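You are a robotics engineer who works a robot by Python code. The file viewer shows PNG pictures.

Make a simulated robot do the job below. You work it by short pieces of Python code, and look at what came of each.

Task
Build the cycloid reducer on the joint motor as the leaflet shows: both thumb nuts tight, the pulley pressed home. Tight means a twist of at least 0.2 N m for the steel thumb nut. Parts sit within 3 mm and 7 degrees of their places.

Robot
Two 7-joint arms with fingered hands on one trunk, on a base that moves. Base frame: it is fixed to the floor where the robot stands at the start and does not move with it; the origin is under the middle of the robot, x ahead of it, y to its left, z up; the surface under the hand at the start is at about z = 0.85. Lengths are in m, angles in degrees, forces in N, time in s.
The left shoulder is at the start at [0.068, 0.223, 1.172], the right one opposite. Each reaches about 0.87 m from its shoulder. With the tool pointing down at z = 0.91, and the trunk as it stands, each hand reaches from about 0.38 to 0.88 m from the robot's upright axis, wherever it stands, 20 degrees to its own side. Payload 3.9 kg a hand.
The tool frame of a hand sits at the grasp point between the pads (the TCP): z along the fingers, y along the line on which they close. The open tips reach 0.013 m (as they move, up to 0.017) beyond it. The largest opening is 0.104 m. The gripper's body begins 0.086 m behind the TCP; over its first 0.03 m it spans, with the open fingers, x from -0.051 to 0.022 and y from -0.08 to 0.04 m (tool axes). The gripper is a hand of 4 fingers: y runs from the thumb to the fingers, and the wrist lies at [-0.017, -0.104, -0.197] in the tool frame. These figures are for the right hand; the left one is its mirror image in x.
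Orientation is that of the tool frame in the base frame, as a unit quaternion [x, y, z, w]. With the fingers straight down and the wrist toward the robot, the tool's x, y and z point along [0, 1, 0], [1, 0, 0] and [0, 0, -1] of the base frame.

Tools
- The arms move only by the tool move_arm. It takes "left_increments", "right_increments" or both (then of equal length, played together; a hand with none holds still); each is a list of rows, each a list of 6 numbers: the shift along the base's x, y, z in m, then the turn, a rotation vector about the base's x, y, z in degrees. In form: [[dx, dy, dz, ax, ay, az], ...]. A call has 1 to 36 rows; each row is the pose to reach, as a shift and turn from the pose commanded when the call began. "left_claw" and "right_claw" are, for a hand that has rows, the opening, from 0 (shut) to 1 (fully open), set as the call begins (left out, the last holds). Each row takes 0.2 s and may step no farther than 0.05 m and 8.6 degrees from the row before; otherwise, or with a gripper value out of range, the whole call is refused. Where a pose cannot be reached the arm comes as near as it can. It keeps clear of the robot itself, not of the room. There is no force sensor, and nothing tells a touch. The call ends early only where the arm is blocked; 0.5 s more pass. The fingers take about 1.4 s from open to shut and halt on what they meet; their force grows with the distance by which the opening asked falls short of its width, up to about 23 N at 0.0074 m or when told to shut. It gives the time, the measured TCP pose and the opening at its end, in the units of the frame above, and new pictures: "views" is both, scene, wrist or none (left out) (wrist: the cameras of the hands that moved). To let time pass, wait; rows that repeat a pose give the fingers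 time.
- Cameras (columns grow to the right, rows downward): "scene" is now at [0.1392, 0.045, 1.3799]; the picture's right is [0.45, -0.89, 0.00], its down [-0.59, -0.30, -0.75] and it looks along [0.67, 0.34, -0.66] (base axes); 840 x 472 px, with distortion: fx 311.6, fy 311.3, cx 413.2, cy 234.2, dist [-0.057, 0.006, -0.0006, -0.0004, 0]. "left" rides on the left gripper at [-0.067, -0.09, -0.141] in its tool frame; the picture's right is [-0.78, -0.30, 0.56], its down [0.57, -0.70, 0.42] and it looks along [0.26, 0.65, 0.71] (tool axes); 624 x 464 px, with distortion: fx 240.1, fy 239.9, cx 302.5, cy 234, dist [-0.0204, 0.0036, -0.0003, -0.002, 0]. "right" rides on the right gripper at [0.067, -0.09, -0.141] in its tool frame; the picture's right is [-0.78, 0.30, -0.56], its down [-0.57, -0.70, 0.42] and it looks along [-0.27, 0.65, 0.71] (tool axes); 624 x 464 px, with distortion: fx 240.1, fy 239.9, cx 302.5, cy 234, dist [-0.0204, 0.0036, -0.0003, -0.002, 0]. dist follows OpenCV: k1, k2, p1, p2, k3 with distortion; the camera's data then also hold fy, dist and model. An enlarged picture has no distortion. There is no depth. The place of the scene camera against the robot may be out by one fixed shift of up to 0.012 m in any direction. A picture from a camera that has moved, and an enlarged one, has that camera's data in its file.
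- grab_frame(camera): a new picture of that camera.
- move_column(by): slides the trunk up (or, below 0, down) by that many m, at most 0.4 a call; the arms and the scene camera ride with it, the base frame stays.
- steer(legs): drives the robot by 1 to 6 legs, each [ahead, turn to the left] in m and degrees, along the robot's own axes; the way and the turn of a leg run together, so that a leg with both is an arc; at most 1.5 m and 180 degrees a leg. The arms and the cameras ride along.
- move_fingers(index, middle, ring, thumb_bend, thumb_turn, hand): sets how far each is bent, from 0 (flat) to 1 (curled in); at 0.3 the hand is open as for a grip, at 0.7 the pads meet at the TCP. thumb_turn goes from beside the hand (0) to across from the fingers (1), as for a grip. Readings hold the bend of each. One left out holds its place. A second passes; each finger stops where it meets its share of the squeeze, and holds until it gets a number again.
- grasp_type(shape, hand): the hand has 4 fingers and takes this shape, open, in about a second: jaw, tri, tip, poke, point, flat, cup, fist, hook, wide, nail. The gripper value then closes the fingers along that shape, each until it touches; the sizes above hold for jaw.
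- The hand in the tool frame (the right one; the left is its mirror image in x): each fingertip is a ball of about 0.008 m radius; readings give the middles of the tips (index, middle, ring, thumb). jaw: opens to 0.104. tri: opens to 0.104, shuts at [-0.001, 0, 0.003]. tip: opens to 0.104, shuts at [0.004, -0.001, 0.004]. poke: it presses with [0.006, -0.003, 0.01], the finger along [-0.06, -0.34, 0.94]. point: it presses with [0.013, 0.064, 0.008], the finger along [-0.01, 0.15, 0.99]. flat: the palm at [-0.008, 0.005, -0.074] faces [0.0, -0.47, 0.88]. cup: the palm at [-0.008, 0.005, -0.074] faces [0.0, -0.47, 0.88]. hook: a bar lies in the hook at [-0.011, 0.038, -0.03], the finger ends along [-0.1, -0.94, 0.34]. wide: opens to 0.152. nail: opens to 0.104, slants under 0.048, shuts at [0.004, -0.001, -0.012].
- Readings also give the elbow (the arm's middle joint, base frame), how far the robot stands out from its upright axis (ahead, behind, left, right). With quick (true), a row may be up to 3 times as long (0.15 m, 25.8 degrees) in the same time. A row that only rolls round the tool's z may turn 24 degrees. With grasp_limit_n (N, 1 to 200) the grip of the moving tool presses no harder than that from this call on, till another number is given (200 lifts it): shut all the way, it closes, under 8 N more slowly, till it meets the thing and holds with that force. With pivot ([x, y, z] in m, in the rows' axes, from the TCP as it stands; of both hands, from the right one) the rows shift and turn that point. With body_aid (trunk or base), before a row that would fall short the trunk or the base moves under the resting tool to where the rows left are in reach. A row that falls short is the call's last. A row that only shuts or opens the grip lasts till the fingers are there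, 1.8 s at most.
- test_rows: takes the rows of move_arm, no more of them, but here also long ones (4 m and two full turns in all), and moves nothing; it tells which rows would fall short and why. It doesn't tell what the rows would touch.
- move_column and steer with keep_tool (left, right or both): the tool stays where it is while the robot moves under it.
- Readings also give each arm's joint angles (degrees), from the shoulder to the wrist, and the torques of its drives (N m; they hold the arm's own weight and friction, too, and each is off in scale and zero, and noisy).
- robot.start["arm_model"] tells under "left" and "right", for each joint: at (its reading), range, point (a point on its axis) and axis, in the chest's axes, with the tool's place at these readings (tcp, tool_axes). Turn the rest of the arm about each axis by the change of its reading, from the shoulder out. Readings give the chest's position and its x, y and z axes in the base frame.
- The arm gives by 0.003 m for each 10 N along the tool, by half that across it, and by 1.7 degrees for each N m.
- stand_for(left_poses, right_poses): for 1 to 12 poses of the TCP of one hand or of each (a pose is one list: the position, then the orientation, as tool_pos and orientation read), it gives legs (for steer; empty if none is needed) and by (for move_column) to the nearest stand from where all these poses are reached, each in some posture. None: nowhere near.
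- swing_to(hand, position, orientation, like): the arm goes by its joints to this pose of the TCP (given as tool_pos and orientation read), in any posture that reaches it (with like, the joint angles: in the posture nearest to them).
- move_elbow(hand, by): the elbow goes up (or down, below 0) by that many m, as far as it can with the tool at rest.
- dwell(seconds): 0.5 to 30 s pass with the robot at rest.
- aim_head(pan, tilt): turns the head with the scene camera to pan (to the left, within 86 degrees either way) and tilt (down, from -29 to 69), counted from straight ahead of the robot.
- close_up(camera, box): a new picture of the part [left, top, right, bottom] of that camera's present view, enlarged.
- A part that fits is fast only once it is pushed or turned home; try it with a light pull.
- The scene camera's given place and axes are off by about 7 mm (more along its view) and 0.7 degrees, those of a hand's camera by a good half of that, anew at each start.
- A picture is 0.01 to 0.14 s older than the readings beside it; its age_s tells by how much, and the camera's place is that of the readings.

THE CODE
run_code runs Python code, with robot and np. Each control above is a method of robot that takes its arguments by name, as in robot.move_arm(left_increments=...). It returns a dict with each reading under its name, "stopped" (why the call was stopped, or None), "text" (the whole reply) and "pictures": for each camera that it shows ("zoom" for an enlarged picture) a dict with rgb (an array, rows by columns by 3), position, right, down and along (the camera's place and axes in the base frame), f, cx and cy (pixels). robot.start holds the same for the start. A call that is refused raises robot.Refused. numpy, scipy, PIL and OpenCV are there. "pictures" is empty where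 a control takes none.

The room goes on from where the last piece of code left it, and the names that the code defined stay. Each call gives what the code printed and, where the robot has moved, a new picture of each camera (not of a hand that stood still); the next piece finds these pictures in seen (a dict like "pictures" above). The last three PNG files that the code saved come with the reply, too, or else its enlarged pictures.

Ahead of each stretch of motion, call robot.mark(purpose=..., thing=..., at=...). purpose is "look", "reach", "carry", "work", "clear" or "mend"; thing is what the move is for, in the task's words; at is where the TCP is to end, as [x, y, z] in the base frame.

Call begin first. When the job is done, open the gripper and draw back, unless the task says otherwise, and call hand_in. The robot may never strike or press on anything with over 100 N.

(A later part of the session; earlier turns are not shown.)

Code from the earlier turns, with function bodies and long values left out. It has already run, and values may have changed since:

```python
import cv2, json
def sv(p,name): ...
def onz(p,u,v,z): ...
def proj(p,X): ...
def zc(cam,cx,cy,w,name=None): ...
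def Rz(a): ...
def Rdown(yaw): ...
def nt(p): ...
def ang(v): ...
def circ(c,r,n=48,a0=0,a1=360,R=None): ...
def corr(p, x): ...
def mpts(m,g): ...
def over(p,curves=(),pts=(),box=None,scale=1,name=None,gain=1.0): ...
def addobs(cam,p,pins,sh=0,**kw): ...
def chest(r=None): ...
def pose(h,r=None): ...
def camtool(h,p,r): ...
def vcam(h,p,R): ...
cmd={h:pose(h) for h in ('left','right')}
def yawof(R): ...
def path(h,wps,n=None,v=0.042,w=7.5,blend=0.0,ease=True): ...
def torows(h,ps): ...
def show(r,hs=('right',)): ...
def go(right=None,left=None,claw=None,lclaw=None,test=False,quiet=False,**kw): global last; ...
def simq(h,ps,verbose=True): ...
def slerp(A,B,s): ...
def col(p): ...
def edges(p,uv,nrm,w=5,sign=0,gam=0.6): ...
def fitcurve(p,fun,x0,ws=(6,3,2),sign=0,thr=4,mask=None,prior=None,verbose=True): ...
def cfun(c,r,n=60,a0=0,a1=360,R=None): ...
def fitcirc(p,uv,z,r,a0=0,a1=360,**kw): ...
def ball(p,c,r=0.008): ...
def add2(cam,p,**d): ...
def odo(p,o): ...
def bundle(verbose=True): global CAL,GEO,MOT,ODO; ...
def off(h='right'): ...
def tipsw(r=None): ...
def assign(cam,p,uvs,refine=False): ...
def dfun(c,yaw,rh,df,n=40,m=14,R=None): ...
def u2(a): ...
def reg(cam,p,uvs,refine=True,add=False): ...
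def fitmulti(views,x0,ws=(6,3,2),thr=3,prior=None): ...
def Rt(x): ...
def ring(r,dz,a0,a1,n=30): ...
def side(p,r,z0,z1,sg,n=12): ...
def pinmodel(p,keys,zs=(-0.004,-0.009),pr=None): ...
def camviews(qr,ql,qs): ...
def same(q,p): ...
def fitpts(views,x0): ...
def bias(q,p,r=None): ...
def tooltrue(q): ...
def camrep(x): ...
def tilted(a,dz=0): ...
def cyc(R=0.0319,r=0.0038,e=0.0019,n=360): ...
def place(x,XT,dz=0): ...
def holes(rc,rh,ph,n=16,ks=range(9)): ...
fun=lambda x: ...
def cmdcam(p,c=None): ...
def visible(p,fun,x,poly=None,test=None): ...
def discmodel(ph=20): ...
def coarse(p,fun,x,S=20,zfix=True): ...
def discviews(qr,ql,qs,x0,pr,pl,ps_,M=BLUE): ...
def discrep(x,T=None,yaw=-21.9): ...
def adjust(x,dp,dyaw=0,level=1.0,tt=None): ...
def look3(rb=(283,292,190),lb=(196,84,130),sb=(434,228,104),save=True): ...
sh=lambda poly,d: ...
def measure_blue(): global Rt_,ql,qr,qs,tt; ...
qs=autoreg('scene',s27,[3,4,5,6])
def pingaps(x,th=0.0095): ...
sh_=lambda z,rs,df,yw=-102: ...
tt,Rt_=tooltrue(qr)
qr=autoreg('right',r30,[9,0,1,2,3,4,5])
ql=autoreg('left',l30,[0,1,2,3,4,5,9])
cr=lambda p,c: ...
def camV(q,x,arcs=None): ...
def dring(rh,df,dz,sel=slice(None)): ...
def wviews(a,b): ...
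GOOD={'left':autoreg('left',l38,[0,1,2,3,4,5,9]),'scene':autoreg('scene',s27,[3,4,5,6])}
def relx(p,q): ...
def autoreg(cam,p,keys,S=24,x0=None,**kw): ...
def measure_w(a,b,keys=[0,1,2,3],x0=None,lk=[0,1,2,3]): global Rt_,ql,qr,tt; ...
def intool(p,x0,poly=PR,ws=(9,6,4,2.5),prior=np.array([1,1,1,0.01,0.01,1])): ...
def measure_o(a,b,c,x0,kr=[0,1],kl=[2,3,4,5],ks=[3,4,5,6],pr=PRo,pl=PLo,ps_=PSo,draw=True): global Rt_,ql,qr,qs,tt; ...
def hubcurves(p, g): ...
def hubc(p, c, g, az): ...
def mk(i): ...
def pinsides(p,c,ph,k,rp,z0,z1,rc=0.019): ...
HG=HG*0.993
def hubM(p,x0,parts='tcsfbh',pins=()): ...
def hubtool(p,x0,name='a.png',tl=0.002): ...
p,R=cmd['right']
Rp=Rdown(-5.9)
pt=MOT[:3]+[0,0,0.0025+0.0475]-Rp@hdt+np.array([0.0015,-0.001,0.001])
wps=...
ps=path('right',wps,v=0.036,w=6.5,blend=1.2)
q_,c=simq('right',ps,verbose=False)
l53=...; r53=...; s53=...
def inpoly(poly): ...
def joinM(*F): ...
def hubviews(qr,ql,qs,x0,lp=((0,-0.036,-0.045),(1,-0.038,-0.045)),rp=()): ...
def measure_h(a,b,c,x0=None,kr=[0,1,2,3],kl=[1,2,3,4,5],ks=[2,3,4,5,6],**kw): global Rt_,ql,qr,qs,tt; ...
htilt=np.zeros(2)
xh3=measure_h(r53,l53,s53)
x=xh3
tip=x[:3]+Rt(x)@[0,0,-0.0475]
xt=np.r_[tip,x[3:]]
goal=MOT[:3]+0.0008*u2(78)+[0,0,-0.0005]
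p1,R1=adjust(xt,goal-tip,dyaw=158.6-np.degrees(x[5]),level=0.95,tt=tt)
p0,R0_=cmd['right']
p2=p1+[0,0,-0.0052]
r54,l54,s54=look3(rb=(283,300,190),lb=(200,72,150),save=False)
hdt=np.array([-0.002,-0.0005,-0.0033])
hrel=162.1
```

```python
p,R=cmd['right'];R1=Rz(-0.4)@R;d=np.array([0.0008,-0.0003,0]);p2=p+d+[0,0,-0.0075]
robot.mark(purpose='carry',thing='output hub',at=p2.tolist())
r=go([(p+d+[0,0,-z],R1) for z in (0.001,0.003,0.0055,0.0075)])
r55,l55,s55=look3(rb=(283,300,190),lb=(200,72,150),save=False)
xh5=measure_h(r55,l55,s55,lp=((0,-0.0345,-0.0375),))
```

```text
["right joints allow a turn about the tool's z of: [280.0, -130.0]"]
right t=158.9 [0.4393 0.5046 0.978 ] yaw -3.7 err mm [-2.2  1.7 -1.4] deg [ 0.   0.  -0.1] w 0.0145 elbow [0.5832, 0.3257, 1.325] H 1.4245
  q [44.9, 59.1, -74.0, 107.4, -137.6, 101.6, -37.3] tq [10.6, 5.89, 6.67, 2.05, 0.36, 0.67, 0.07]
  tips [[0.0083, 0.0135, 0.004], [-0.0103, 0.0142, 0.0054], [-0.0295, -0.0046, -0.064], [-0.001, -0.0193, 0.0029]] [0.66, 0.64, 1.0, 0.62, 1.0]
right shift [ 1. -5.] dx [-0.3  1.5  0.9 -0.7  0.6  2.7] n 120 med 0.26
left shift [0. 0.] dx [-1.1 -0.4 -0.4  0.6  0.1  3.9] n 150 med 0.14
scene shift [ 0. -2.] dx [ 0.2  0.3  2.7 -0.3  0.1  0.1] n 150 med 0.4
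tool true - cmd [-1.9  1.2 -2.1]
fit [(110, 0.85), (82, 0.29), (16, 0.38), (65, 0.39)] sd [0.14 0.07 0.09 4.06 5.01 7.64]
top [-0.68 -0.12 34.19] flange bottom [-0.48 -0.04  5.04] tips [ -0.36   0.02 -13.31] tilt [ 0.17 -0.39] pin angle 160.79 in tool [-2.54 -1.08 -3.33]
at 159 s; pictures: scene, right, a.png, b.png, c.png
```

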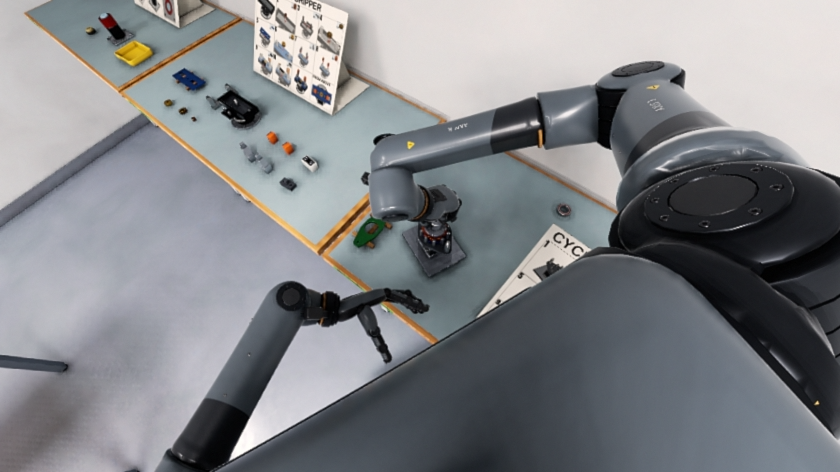

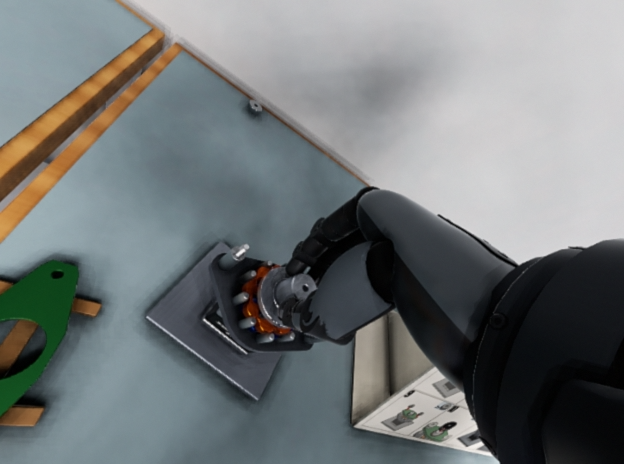

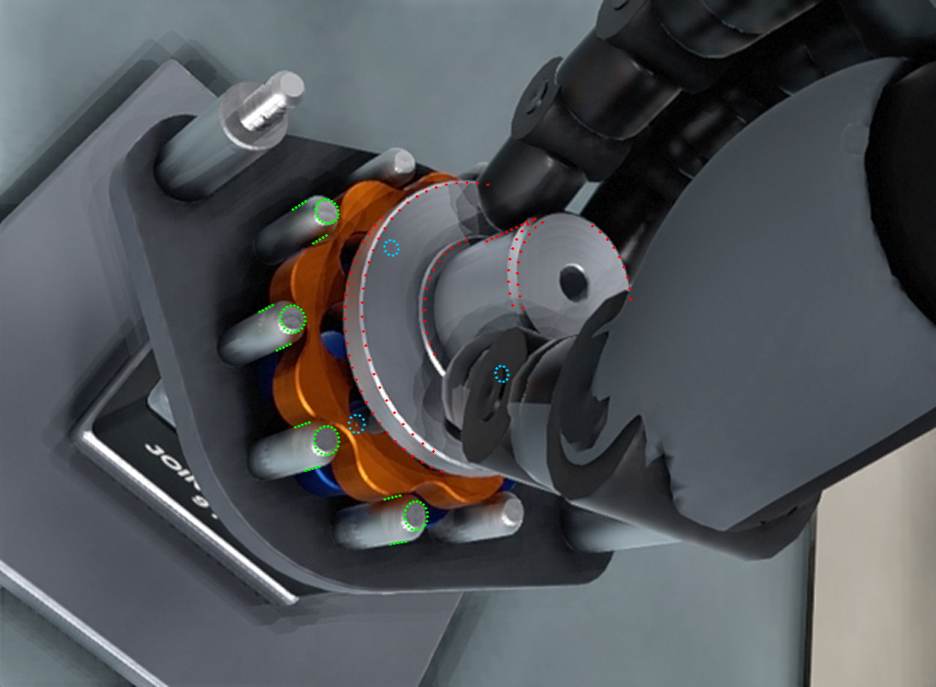

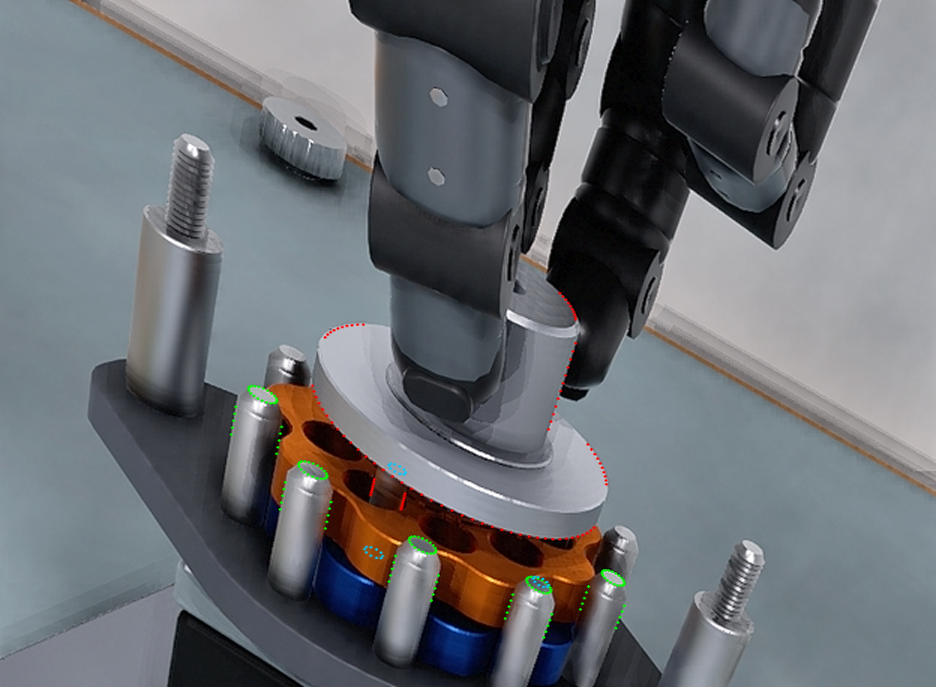

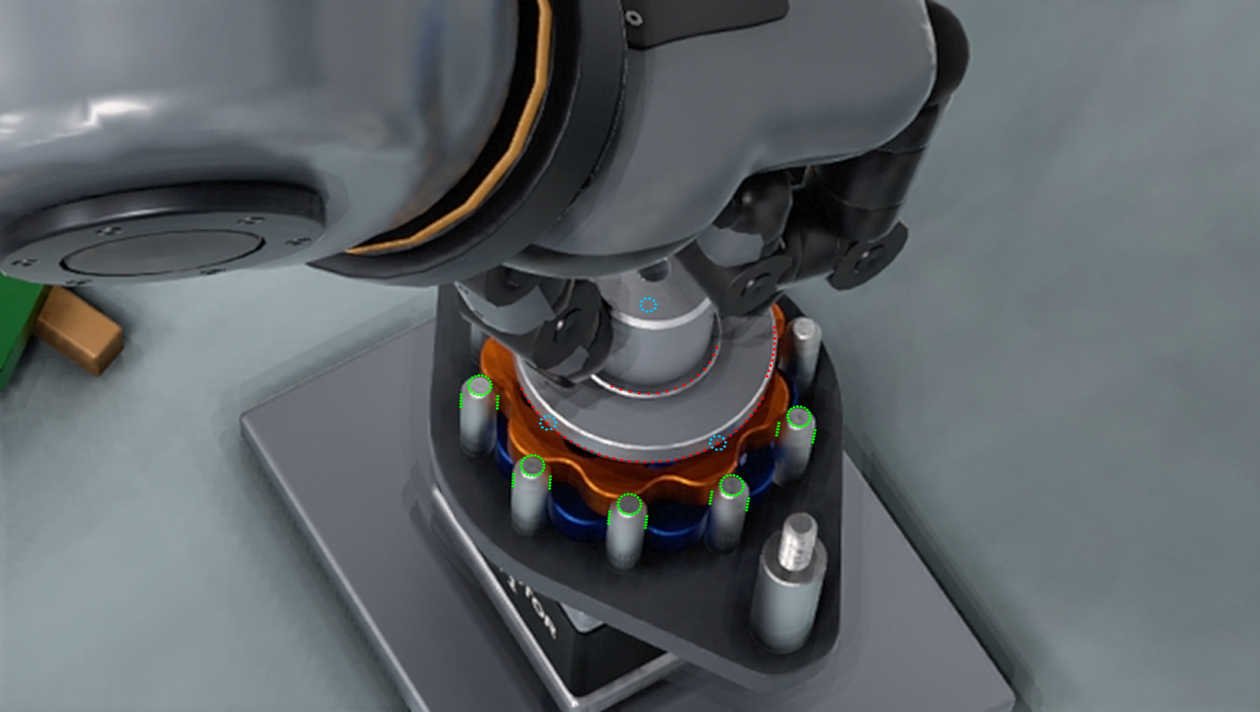

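```python
p,R=cmd['right'];R1=Rz(-1.3)@R;d=np.array([0.0,-0.0002,0]);p2=p+d+[0,0,-0.0075]
robot.mark(purpose='carry',thing='output hub',at=p2.tolist())
r=go([(p+d+[0,0,-z],R1) for z in (0.001,0.003,0.0055,0.0075)])
r56,l56,s56=look3(rb=(283,300,190),lb=(200,72,150),save=False)
hdt=np.array([-0.0025,-0.001,-0.0033])
xh6=measure_h(r56,l56,s56,lp=())
```

```text
["right joints allow a turn about the tool's z of: [280.0, -160.0]"]
right t=160.0 [0.4401 0.5051 0.9726] yaw -4.9 err mm [-1.4  2.4  0.7] deg [0.  0.2 0.1] w 0.0142 elbow [0.5816, 0.3255, 1.3203] H 1.4245
  q [44.4, 58.3, -74.2, 106.1, -137.8, 101.3, -36.6] tq [10.57, 5.39, 5.69, 1.67, 0.31, 0.34, -0.01]
  tips [[0.008, 0.0138, 0.0044], [-0.0103, 0.0142, 0.0054], [-0.0295, -0.0046, -0.064], [0.0009, -0.0188, 0.0027]] [0.65, 0.65, 1.0, 0.62, 1.0]
right shift [1. 1.] dx [-0.3  0.   0.7 -0.1  0.7  1.7] n 120 med 0.33
left shift [0. 0.] dx [-1.3 -0.6 -0.2  0.4  0.1  3.7] n 150 med 0.17
scene shift [ 0. -2.] dx [ 0.2  0.3  2.7 -0.3 -0.   0.3] n 150 med 0.42
tool true - cmd [-2.1  1.1 -1.4]
fit [(111, 0.65), (82, 0.32), (65, 0.63)] sd [  0.14   0.06   0.09   3.38   5.35 285.71]
top [-0.55 -0.03 27.25] flange bottom [-0.17 -0.27 -1.91] tips [  0.07  -0.42 -20.25] tilt [-0.47 -0.75] pin angle 157.26 in tool [-2.08 -0.68 -3.25]
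at 160 s; pictures: scene, right, a.png, b.png, c.png
```

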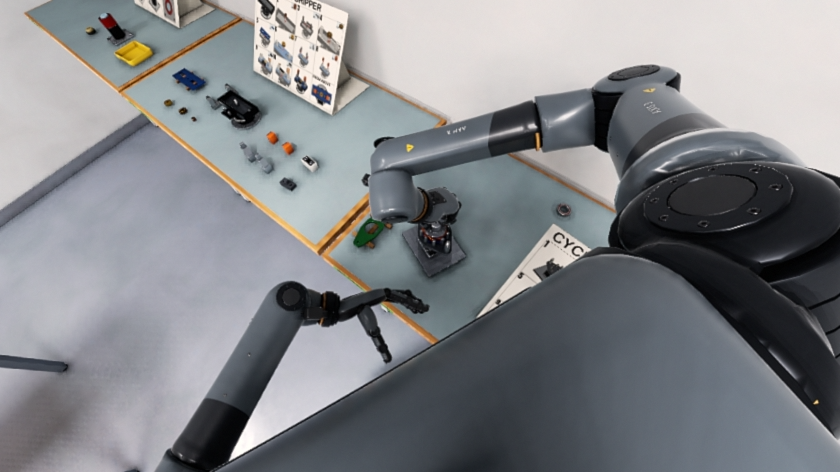

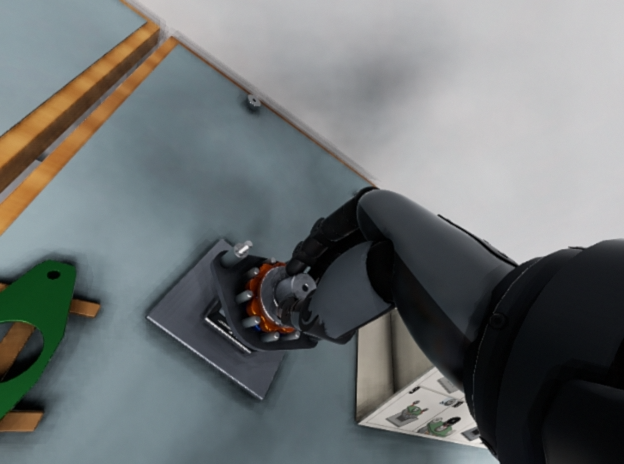

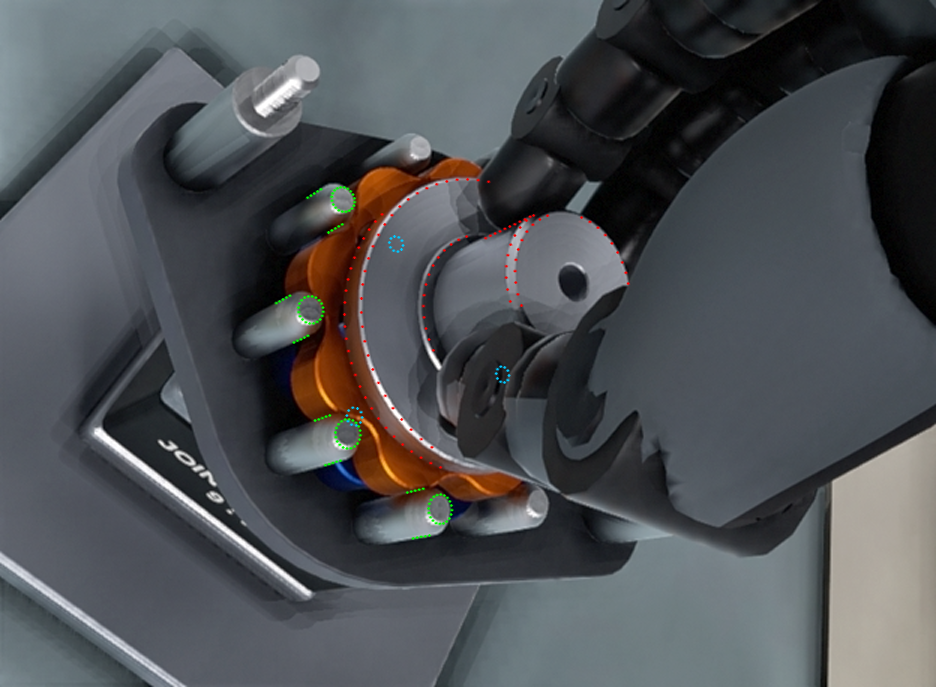

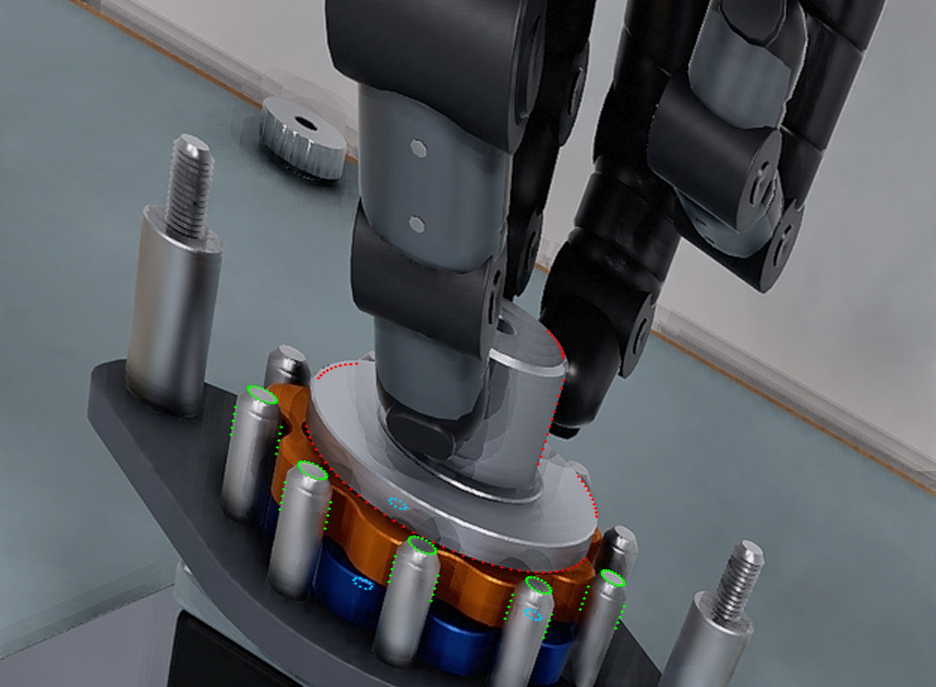

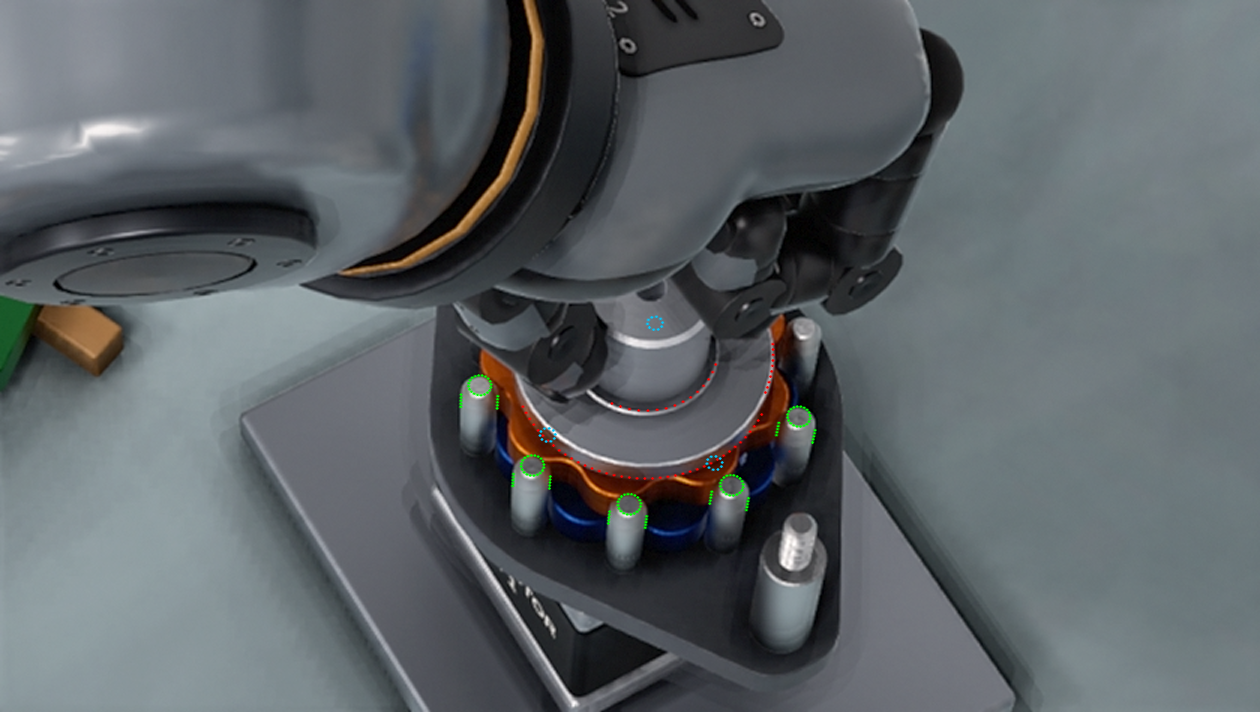

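```python
BE=np.array([0.787,0.340,0.856])
S=robot.grab_frame(camera='scene')['pictures']['scene'];u=proj(corr(S,CAL['scene']),BE);sb56=zc('scene',u[0],u[1],80,'a.png')
p,R=cmd['right']
for yw in (20,0,-20,-45,-70,-95):
    Rg=Rdown(yw)
    wps=[(p+[0.0,0,0.04],R),([0.62,0.44,1.01],Rdown((yw-5)/2)),([0.787,0.34,0.93],Rg),([0.787,0.34,0.846],Rg)]
    ps=path('right',wps,blend=0.8);print(yw,len(ps),simq('right',ps,verbose=False))
for k,v in list(globals().items()):
    if isinstance(v,dict) and 'rgb' in v and 'position' in v:
        d=BE-np.array(v['position'])
        if d@np.array(v['along'])<0.05: continue
        uv=proj(v,BE);H,W_=v['rgb'].shape[:2]
        if 0<uv[0]<W_ and 0<uv[1]<H:
            s=v['f']/(d@np.array(v['along']))
            if s>900:print(k,uv.round(),'px/mm %.2f'%(s/1000))
```

```text
20 16 (array([  21.845 ,   82.0526,  -83.3942,   75.0857, -162.7353,   26.17  ,  -52.1588]), np.float64(0.045910834104204004))
0 16 (array([  23.3254,   79.8031,  -81.9206,   72.0239, -144.5409,   36.4372,  -53.6108]), np.float64(0.056245738266996664))
-20 16 (array([  23.5928,   76.4072,  -78.2313,   66.4852, -130.8466,   46.8393,  -51.9356]), np.float64(0.07158407839406607))
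-45 16 (array([  23.8076,   70.6117,  -72.6313,   55.4353, -117.4702,   59.0512,  -47.9742]), np.float64(0.08081692802761377))
-70 16 (array([  25.0979,   62.8563,  -66.9984,   38.8935, -107.1315,   69.8148,  -43.7077]), np.float64(0.0340977978419227))
-95 19 (array([ 32.41  ,  46.4384, -61.9488,   3.    , -99.991 ,  77.6728, -46.7027]), np.float64(-0.0055061915201514))
zb [400. 164.] px/mm 1.46
l21 [587. 419.] px/mm 2.61
l22 [587. 419.] px/mm 2.61
l29 [613. 388.] px/mm 1.35
sb56 [347. 257.] px/mm 3.57
at 160 s; pictures: a.png
```

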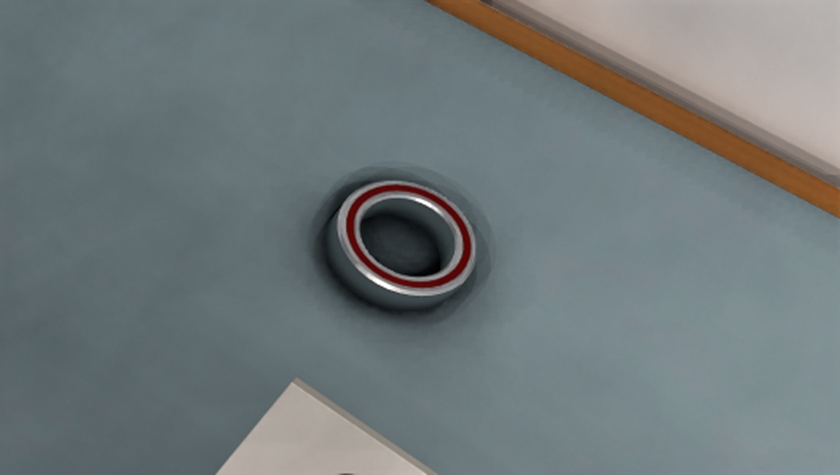

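```python
q=corr(sb56,CAL['scene']);col(q)
for z in (0.856,0.859):
    cb=onz(q,407,237,z)
    for r0 in (0.0185,0.0165,0.0143,0.0125):
        c_,r_,_=fitcirc(q,(407,237),z,r0,ws=(3,2),thr=2,verbose=False);print(z,c_,r_)
over(q,[circ(c_,0.0185),circ(c_+[0,0,-0.007],0.0185),(circ(c_+[0,0,-0.010],0.0185),1)],box=[280,140,540,340],scale=4,name='a.png',gain=1.3)
```

```text
0.856 [0.7861 0.3409 0.856 ] 0.018495974505146208
0.856 [0.7869 0.341  0.856 ] 0.016427302419299843
0.856 [0.7869 0.341  0.856 ] 0.014625053387341167
0.856 [0.7864 0.3409 0.856 ] 0.012589251014884817
0.859 [0.7835 0.3406 0.859 ] 0.018431381811517704
0.859 [0.7843 0.3407 0.859 ] 0.016361243685836527
0.859 [0.7844 0.3407 0.859 ] 0.014565927963930225
0.859 [0.7839 0.3406 0.859 ] 0.012538335990794477
at 160 s; pictures: a.png
```

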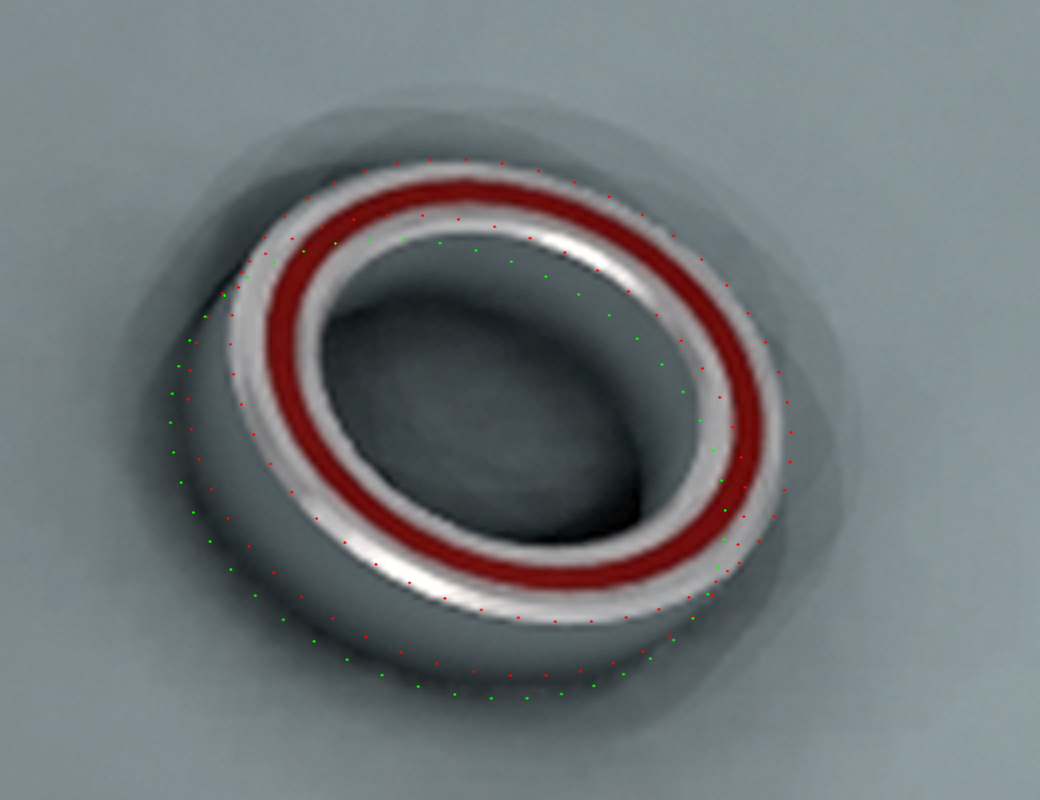

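```python
p,R=cmd['right'];Rg=Rdown(-20);BE=np.array([0.7866,0.341,0.856]);ph=BE-Rg@np.array([0.005,0,0.034])
robot.mark(purpose='clear',thing='output hub',at=(p+[0,0,0.035]).tolist())
r=go([(p,R),(p,R),(p+[0,0,0.004],R),(p+[0,0,0.018],R),(p+[0.002,0,0.038],R)],claw=0.045/0.104)
r57,l57,s57=look3(rb=(283,300,190),lb=(200,72,150),save=False)
sv(l57,'b.png')
wps=[([0.62,0.44,1.005],Rdown(-12)),(ph+[-0.01,0.005,0.05],Rg),(ph,Rg)]
ps=path('right',wps,blend=0.8);q_,c=simq('right',ps,verbose=False);print(len(ps),q_,c)
robot.mark(purpose='reach',thing='bearing',at=ph.tolist())
r=go(ps)
r=robot.grasp_type(shape='nail',hand='right');last=r;show(r)
R58=robot.grab_frame(camera='right')['pictures']['right'];u=proj(cmdcam(R58),BE);print(u)
r58=zc('right',u[0],u[1],104,'a.png')
```

```text
["right joints allow a turn about the tool's z of: [250.0, -110.0]"]
right t=162.5 [0.4427 0.5027 1.0114] yaw -4.8 err mm [-0.8  0.   1.5] deg [0.1 0.1 0.2] w 0.0448 elbow [0.5895, 0.3215, 1.3425] H 1.4244
  q [46.6, 62.7, -72.1, 111.6, -134.1, 104.2, -37.1] tq [11.33, 5.97, 6.52, 1.33, 0.31, 0.78, 0.05]
  tips [[0.0108, 0.0311, 0.0043], [-0.0104, 0.0308, 0.0041], [-0.0302, -0.007, -0.0538], [-0.0002, -0.031, 0.0029]] [0.52, 0.52, 0.95, 0.54, 1.0]
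14 [  24.6238   85.0123  -78.1903   76.988  -129.5989   49.473   -51.1208] 0.06933563524040613
["right joints allow a turn about the tool's z of: [100.0, -150.0]"]
right t=165.7 [0.7816 0.3386 0.8888] yaw -20.0 err mm [-3.3  2.3 -1.2] deg [-0.1  0.1  0. ] w 0.0448 elbow [0.6281, 0.1943, 1.3837] H 1.4245
  q [23.7, 85.1, -76.8, 77.6, -130.0, 50.1, -51.3] tq [5.66, 15.16, 4.19, -2.45, -0.2, 0.61, 0.11]
  tips [[0.0108, 0.0311, 0.0043], [-0.0104, 0.0308, 0.0041], [-0.0302, -0.007, -0.0538], [-0.0002, -0.031, 0.0029]] [0.52, 0.52, 0.95, 0.54, 1.0]
right t=166.6 [0.7816 0.3388 0.8888] yaw -20.0 err mm [-3.3  2.5 -1.2] deg [-0.1  0.1  0. ] w 0.0983 elbow [0.6281, 0.1943, 1.3837] H 1.4245
  q [23.7, 85.2, -76.8, 77.7, -130.0, 50.2, -51.3] tq [6.13, 15.26, 4.19, -2.96, -0.13, 0.52, 0.1]
  tips [[0.0118, 0.0583, 0.0029], [-0.0111, -0.0032, -0.042], [-0.0302, -0.007, -0.0538], [0.0, -0.0587, 0.0019]] [0.31, 0.91, 0.95, 0.31, 0.98]
[274.4281 294.301 ]
at 167 s; pictures: scene, right, b.png, a.png
```

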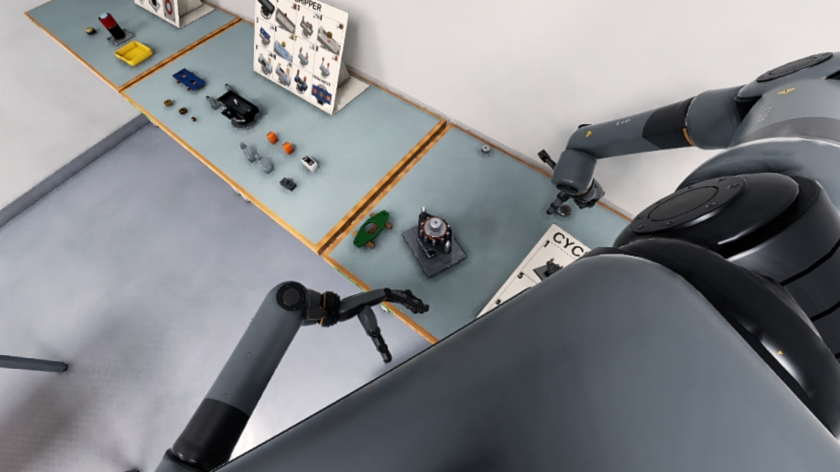

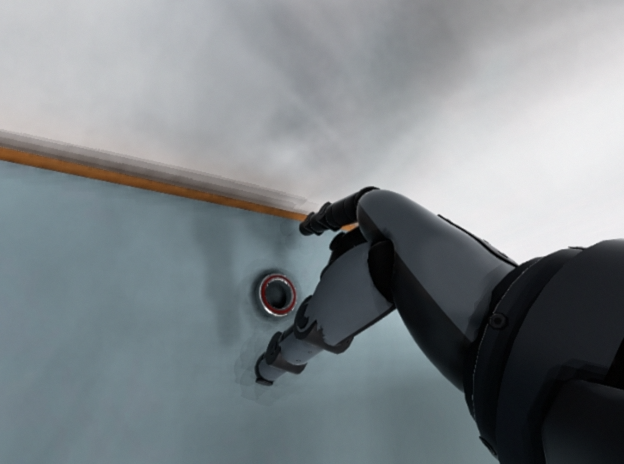

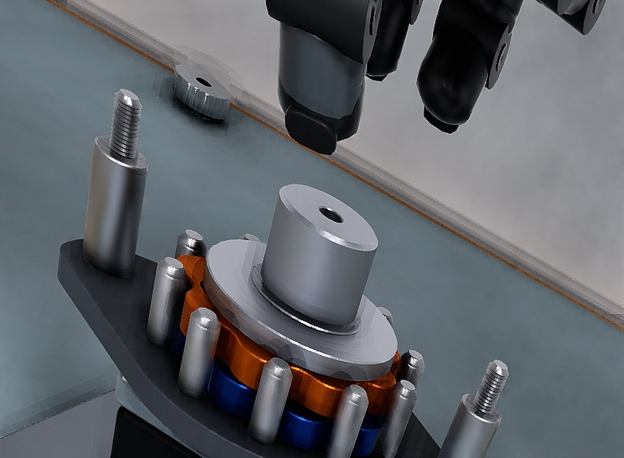

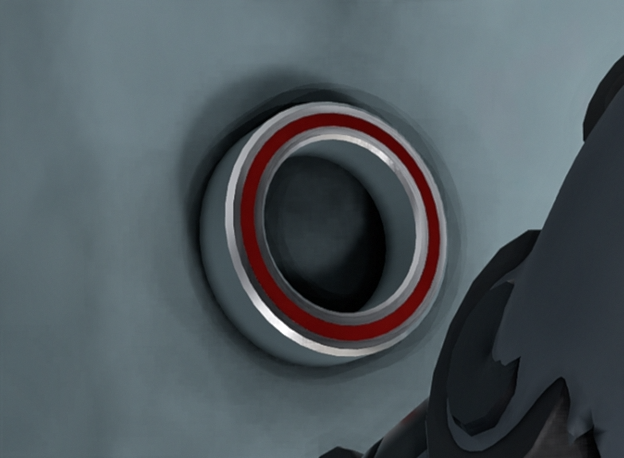

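```python
q=cmdcam(r58);az=ang(q['position']-BE)
def bf(y):
    c=y[:3];L=[cfun(c,y[3],50),cfun(c,y[4],50),cfun(c+[0,0,y[5]],0.0185,30,az-80,az+80),cfun(c+[0,0,y[6]],0.0185,24,az-60,az+60),cfun(c+[0,0,y[7]],y[8],24,az+120,az+240)]
    return np.vstack([l[0] for l in L]),np.vstack([l[1] for l in L])
c0=onz(q,340,227,0.857);y=fitmulti([(q,bf)],np.r_[c0,0.0146,0.0165,-0.0008,-0.0066,-0.0008,0.0126],ws=(5,3,2),thr=2,prior=np.r_[1,1,0.0005,np.ones(6)]);print((y*1000).round(2))
over(q,[bf(y)[0]],scale=1.6,name='a.png',gain=1.3);BE2=y[:3].copy();BG=y[3:].copy()
lm58=zc('left',200,72,150);sm58=zc('scene',434,228,104)
ql=autoreg('left',lm58,[1,2,3,4,5],S=10,x0=relx(lm58,GOOD['left']));qs=autoreg('scene',sm58,[1,2,3,4,5,6,7],S=16,x0=CAL['scene'])
x0=xh6.copy();V=[(ql,hubM(ql,x0,'tcsfh')),(qs,hubM(qs,x0,'tcsfh'))];xh7=fitmulti(V,x0,ws=(4,3,2),thr=2,prior=np.array([1,1,1,0.05,0.05,0.001]))
print((xh7[:3]-MOT[:3])*1000,np.degrees(xh7[3:5]))
over(ql,[V[0][1](xh7)[0]],scale=1.5,name='b.png');over(qs,[V[1][1](xh7)[0]],scale=1.5,name='c.png')
```

```text
fit [(178, 0.11)] sd [0.22 0.33 0.62 0.05 0.06 0.18 0.2  0.34 0.2 ]
[787.19 337.82 858.94  14.51  16.43  -0.79  -9.06  -0.51  12.54]
left shift [0. 0.] dx [-1.2 -0.7 -0.4  0.1  0.3  3.4] n 149 med 0.17
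scene shift [0. 0.] dx [ 0.3 -0.1  1.1 -0.2 -0.2  0.2] n 210 med 0.3
fit [(154, 0.32), (154, 0.91)] sd [0.08 0.04 0.06 2.72 3.49 1.43]
[-0.3706 -0.0961 27.4304] [ 0.1822 -0.6679]
at 167 s; pictures: a.png, b.png, c.png
```

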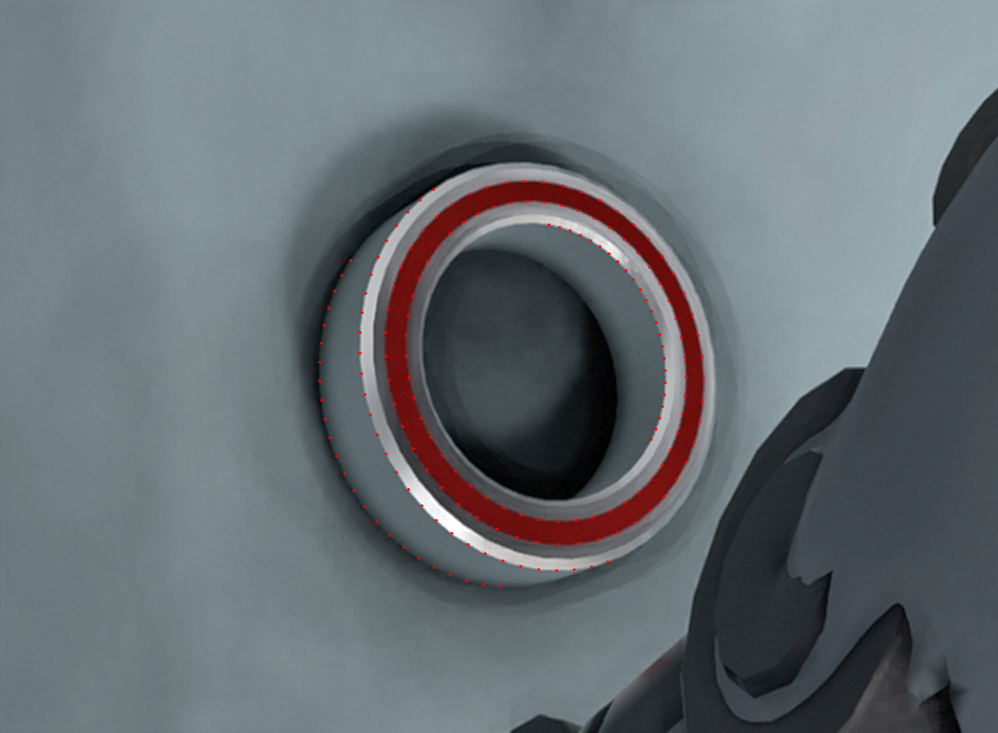

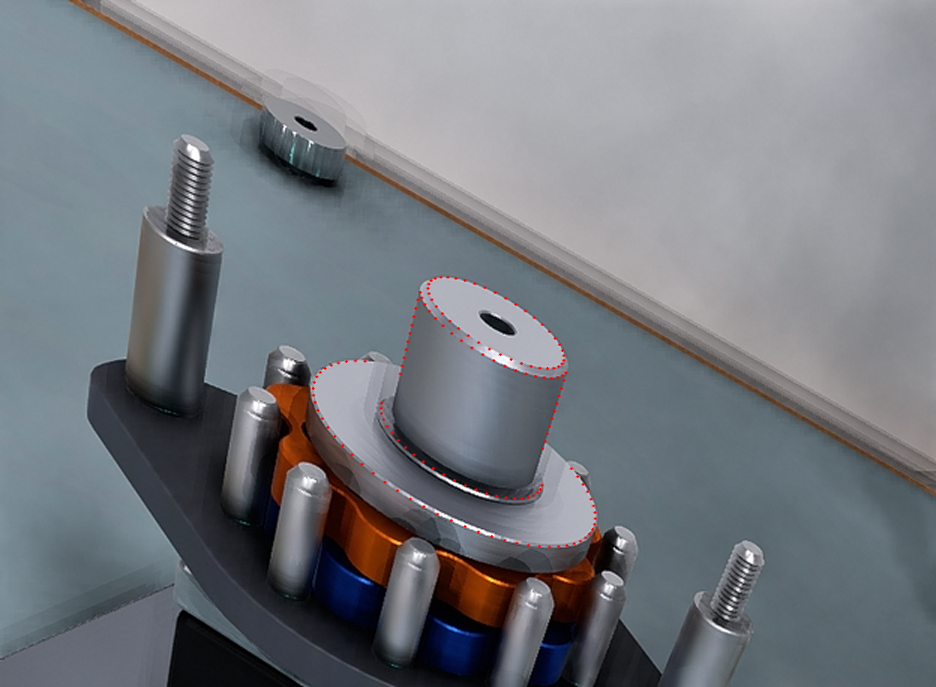

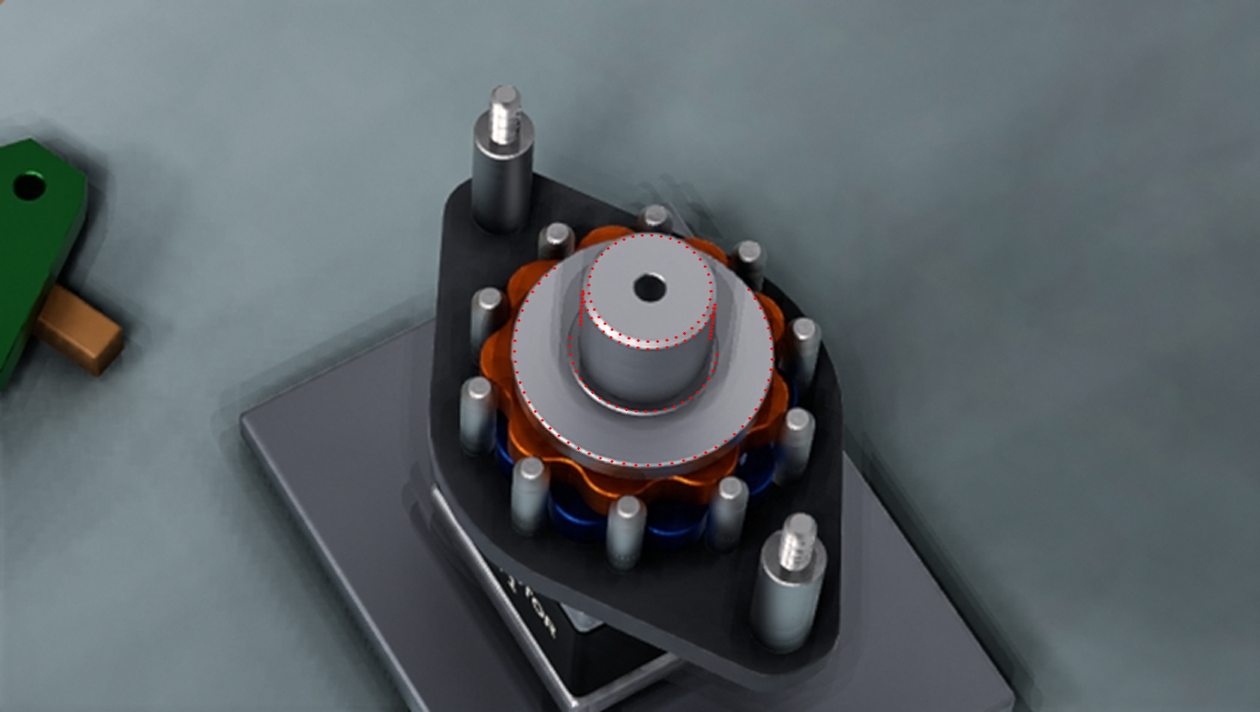

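```python
pg=np.r_[BE2[:2],0.0]-Rg@np.array([0.0049,-0.0009,0]);pg[2]=0.8515
ps=[(np.r_[pg[:2],z],Rg) for z in (0.888,0.884,0.878,0.871,0.864,0.858,0.854,0.8515)]
robot.mark(purpose='reach',thing='bearing',at=pg.tolist())
r=go(ps,claw=0.046/0.104)
def bearM(p,x0,parts='robi'):
    az=ang(p['position']-x0[:3]);F=[]
    if 'r' in parts:F+=[ring(BG[0],0,0,360,50),ring(BG[1],0,0,360,50)]
    if 'o' in parts:F+=[ring(0.0185,-0.0008,az-80,az+80,30)]
    if 'b' in parts:F+=[ring(0.0185,-0.0091,az-60,az+60,24)]
    if 'i' in parts:F+=[ring(0.01254,-0.0005,az+120,az+240,24)]
    return joinM(*F)
def beartool(p,x0,poly=None,tl=0.002):
    q=cmdcam(p);M=bearM(q,x0)
    if poly:M=visible(q,M,x0,poly)
    x=coarse(q,M,x0,S=14);x=fitmulti([(q,M)],x,ws=(4,3,2),thr=3,prior=np.array([1,1,1,tl,tl,0.001]))
    t,R=cmd['right'];print('in tool',(R.T@(x[:3]-t)*1000).round(2),'tilt',np.degrees(x[3:5]).round(2))
    over(q,[M(x)[0]]+[(ball(q,t+R@np.array(k)),1) for k in np.array(last['right_fingertips'])[[0,3]]],scale=1.5,name='a.png',gain=1.3);return x
r59=zc('right',300,280,140);xb=beartool(r59,np.r_[BE2,0,0,0])
```

```text
["right joints allow a turn about the tool's z of: [80.0, -40.0]"]
right t=168.6 [0.785  0.3343 0.8526] yaw -20.0 err mm [-1.4  1.4  1.1] deg [-0.1  0.2  0. ] w 0.0461 elbow [0.6241, 0.2055, 1.3556] H 1.4245
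  q [22.5, 78.4, -77.2, 69.3, -131.4, 47.4, -51.5] tq [5.76, 14.78, 3.7, -2.86, -0.17, 0.52, 0.18]
  tips [[0.0097, 0.0297, -0.0117], [-0.0109, -0.0032, -0.046], [-0.0302, -0.007, -0.0538], [-0.0003, -0.0318, -0.0122]] [0.62, 0.93, 0.95, 0.4, 1.0]
fit [(177, 0.14)] sd [0.08 0.12 0.19 2.89 2.35 1.43]
in tool [ 4.66 -2.45 -6.78] tilt [ 0.07 -0.01]
at 169 s; pictures: scene, right, a.png
```

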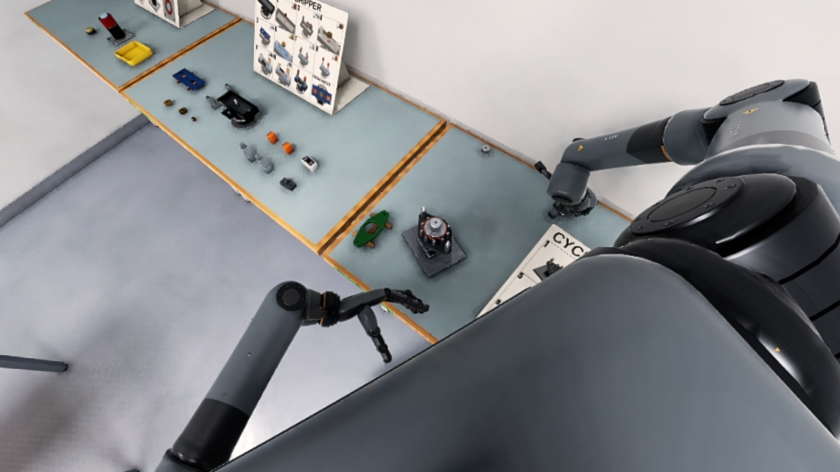

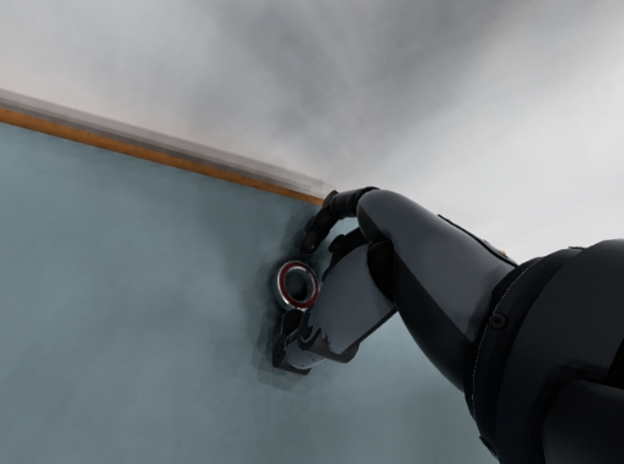

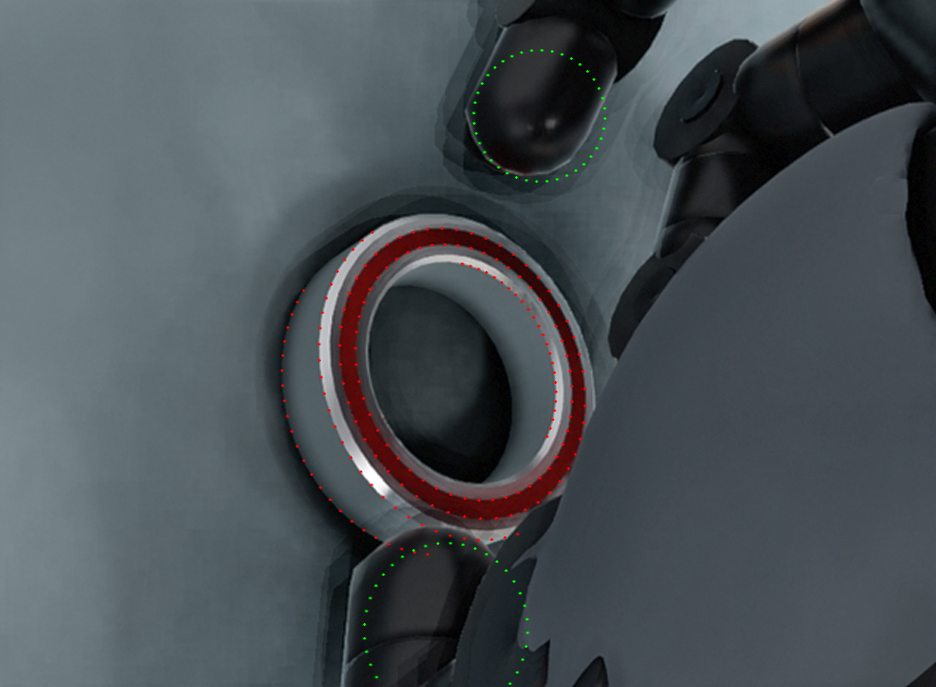

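```python
p,R=cmd['right'];pg=p+R@np.array([-0.0001,-0.0012,0.0063])
robot.mark(purpose='reach',thing='bearing',at=pg.tolist())
r=go([(p*0.4+pg*0.6,R),(pg,R)])
r=go([(pg,R)],claw=0.0,grasp_limit_n=5)
robot.mark(purpose='carry',thing='bearing',at=(pg+[0,0,0.016]).tolist())
r=go([(pg+[0,0,z],R) for z in (0.003,0.009,0.016)])
r60=zc('right',300,280,140);x0=np.r_[cmd['right'][0]+R@np.array([0.0047,-0.001,-0.0126]),0,0,0]
BP=[(150,100),(330,130),(420,200),(425,260),(380,320),(280,330),(150,330)]
xb=beartool(r60,x0,BP,tl=0.2)
```

```text
["right joints allow a turn about the tool's z of: [80.0, -40.0]"]
right t=169.2 [0.7843 0.3342 0.8465] yaw -20.0 err mm [-0.9  1.   1.3] deg [0. 0. 0.] w 0.0459 elbow [0.6218, 0.2096, 1.3471] H 1.4245
  q [22.4, 77.4, -77.3, 68.3, -131.8, 47.2, -51.1] tq [5.78, 13.15, 3.38, -2.49, -0.09, 0.39, 0.06]
  tips [[0.0097, 0.0297, -0.0117], [-0.0109, -0.0032, -0.046], [-0.0302, -0.007, -0.0538], [-0.0003, -0.0318, -0.0122]] [0.62, 0.93, 0.95, 0.4, 1.0]
["right joints allow a turn about the tool's z of: [80.0, -40.0]"]
right t=169.9 [0.7824 0.3357 0.846 ] yaw -20.0 err mm [-2.8  2.5  0.8] deg [0. 0. 0.] w 0.0362 elbow [0.6218, 0.2096, 1.3471] H 1.4245
  q [22.4, 77.3, -77.3, 68.2, -131.9, 47.2, -51.1] tq [5.92, 14.13, 2.96, -1.91, 0.09, 0.35, -0.01]
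  tips [[0.0094, 0.023, -0.0122], [-0.0109, -0.0032, -0.046], [-0.0302, -0.007, -0.0538], [-0.0007, -0.0268, -0.0131]] [0.7, 0.93, 0.95, 0.44, 1.0]
["right joints allow a turn about the tool's z of: [80.0, -40.0]"]
right t=170.9 [0.7846 0.3346 0.8606] yaw -19.8 err mm [-0.6  1.4 -0.6] deg [-0.1  0.1  0.2] w 0.0315 elbow [0.6247, 0.2047, 1.3598] H 1.4244
  q [22.7, 80.0, -77.0, 71.2, -131.2, 48.0, -51.4] tq [6.21, 14.95, 3.82, -2.66, 0.0, 0.56, 0.02]
  tips [[0.0093, 0.0222, -0.0116], [-0.0112, -0.0032, -0.0531], [-0.0303, -0.007, -0.0607], [0.001, -0.0251, -0.0137]] [0.7, 0.98, 1.0, 0.5, 1.0]
fit [(146, 0.15)] sd [0.14 0.18 0.29 3.92 4.57 1.43]
in tool [  5.13  -0.11 -12.47] tilt [0.53 1.13]
at 171 s; pictures: scene, right, a.png
```

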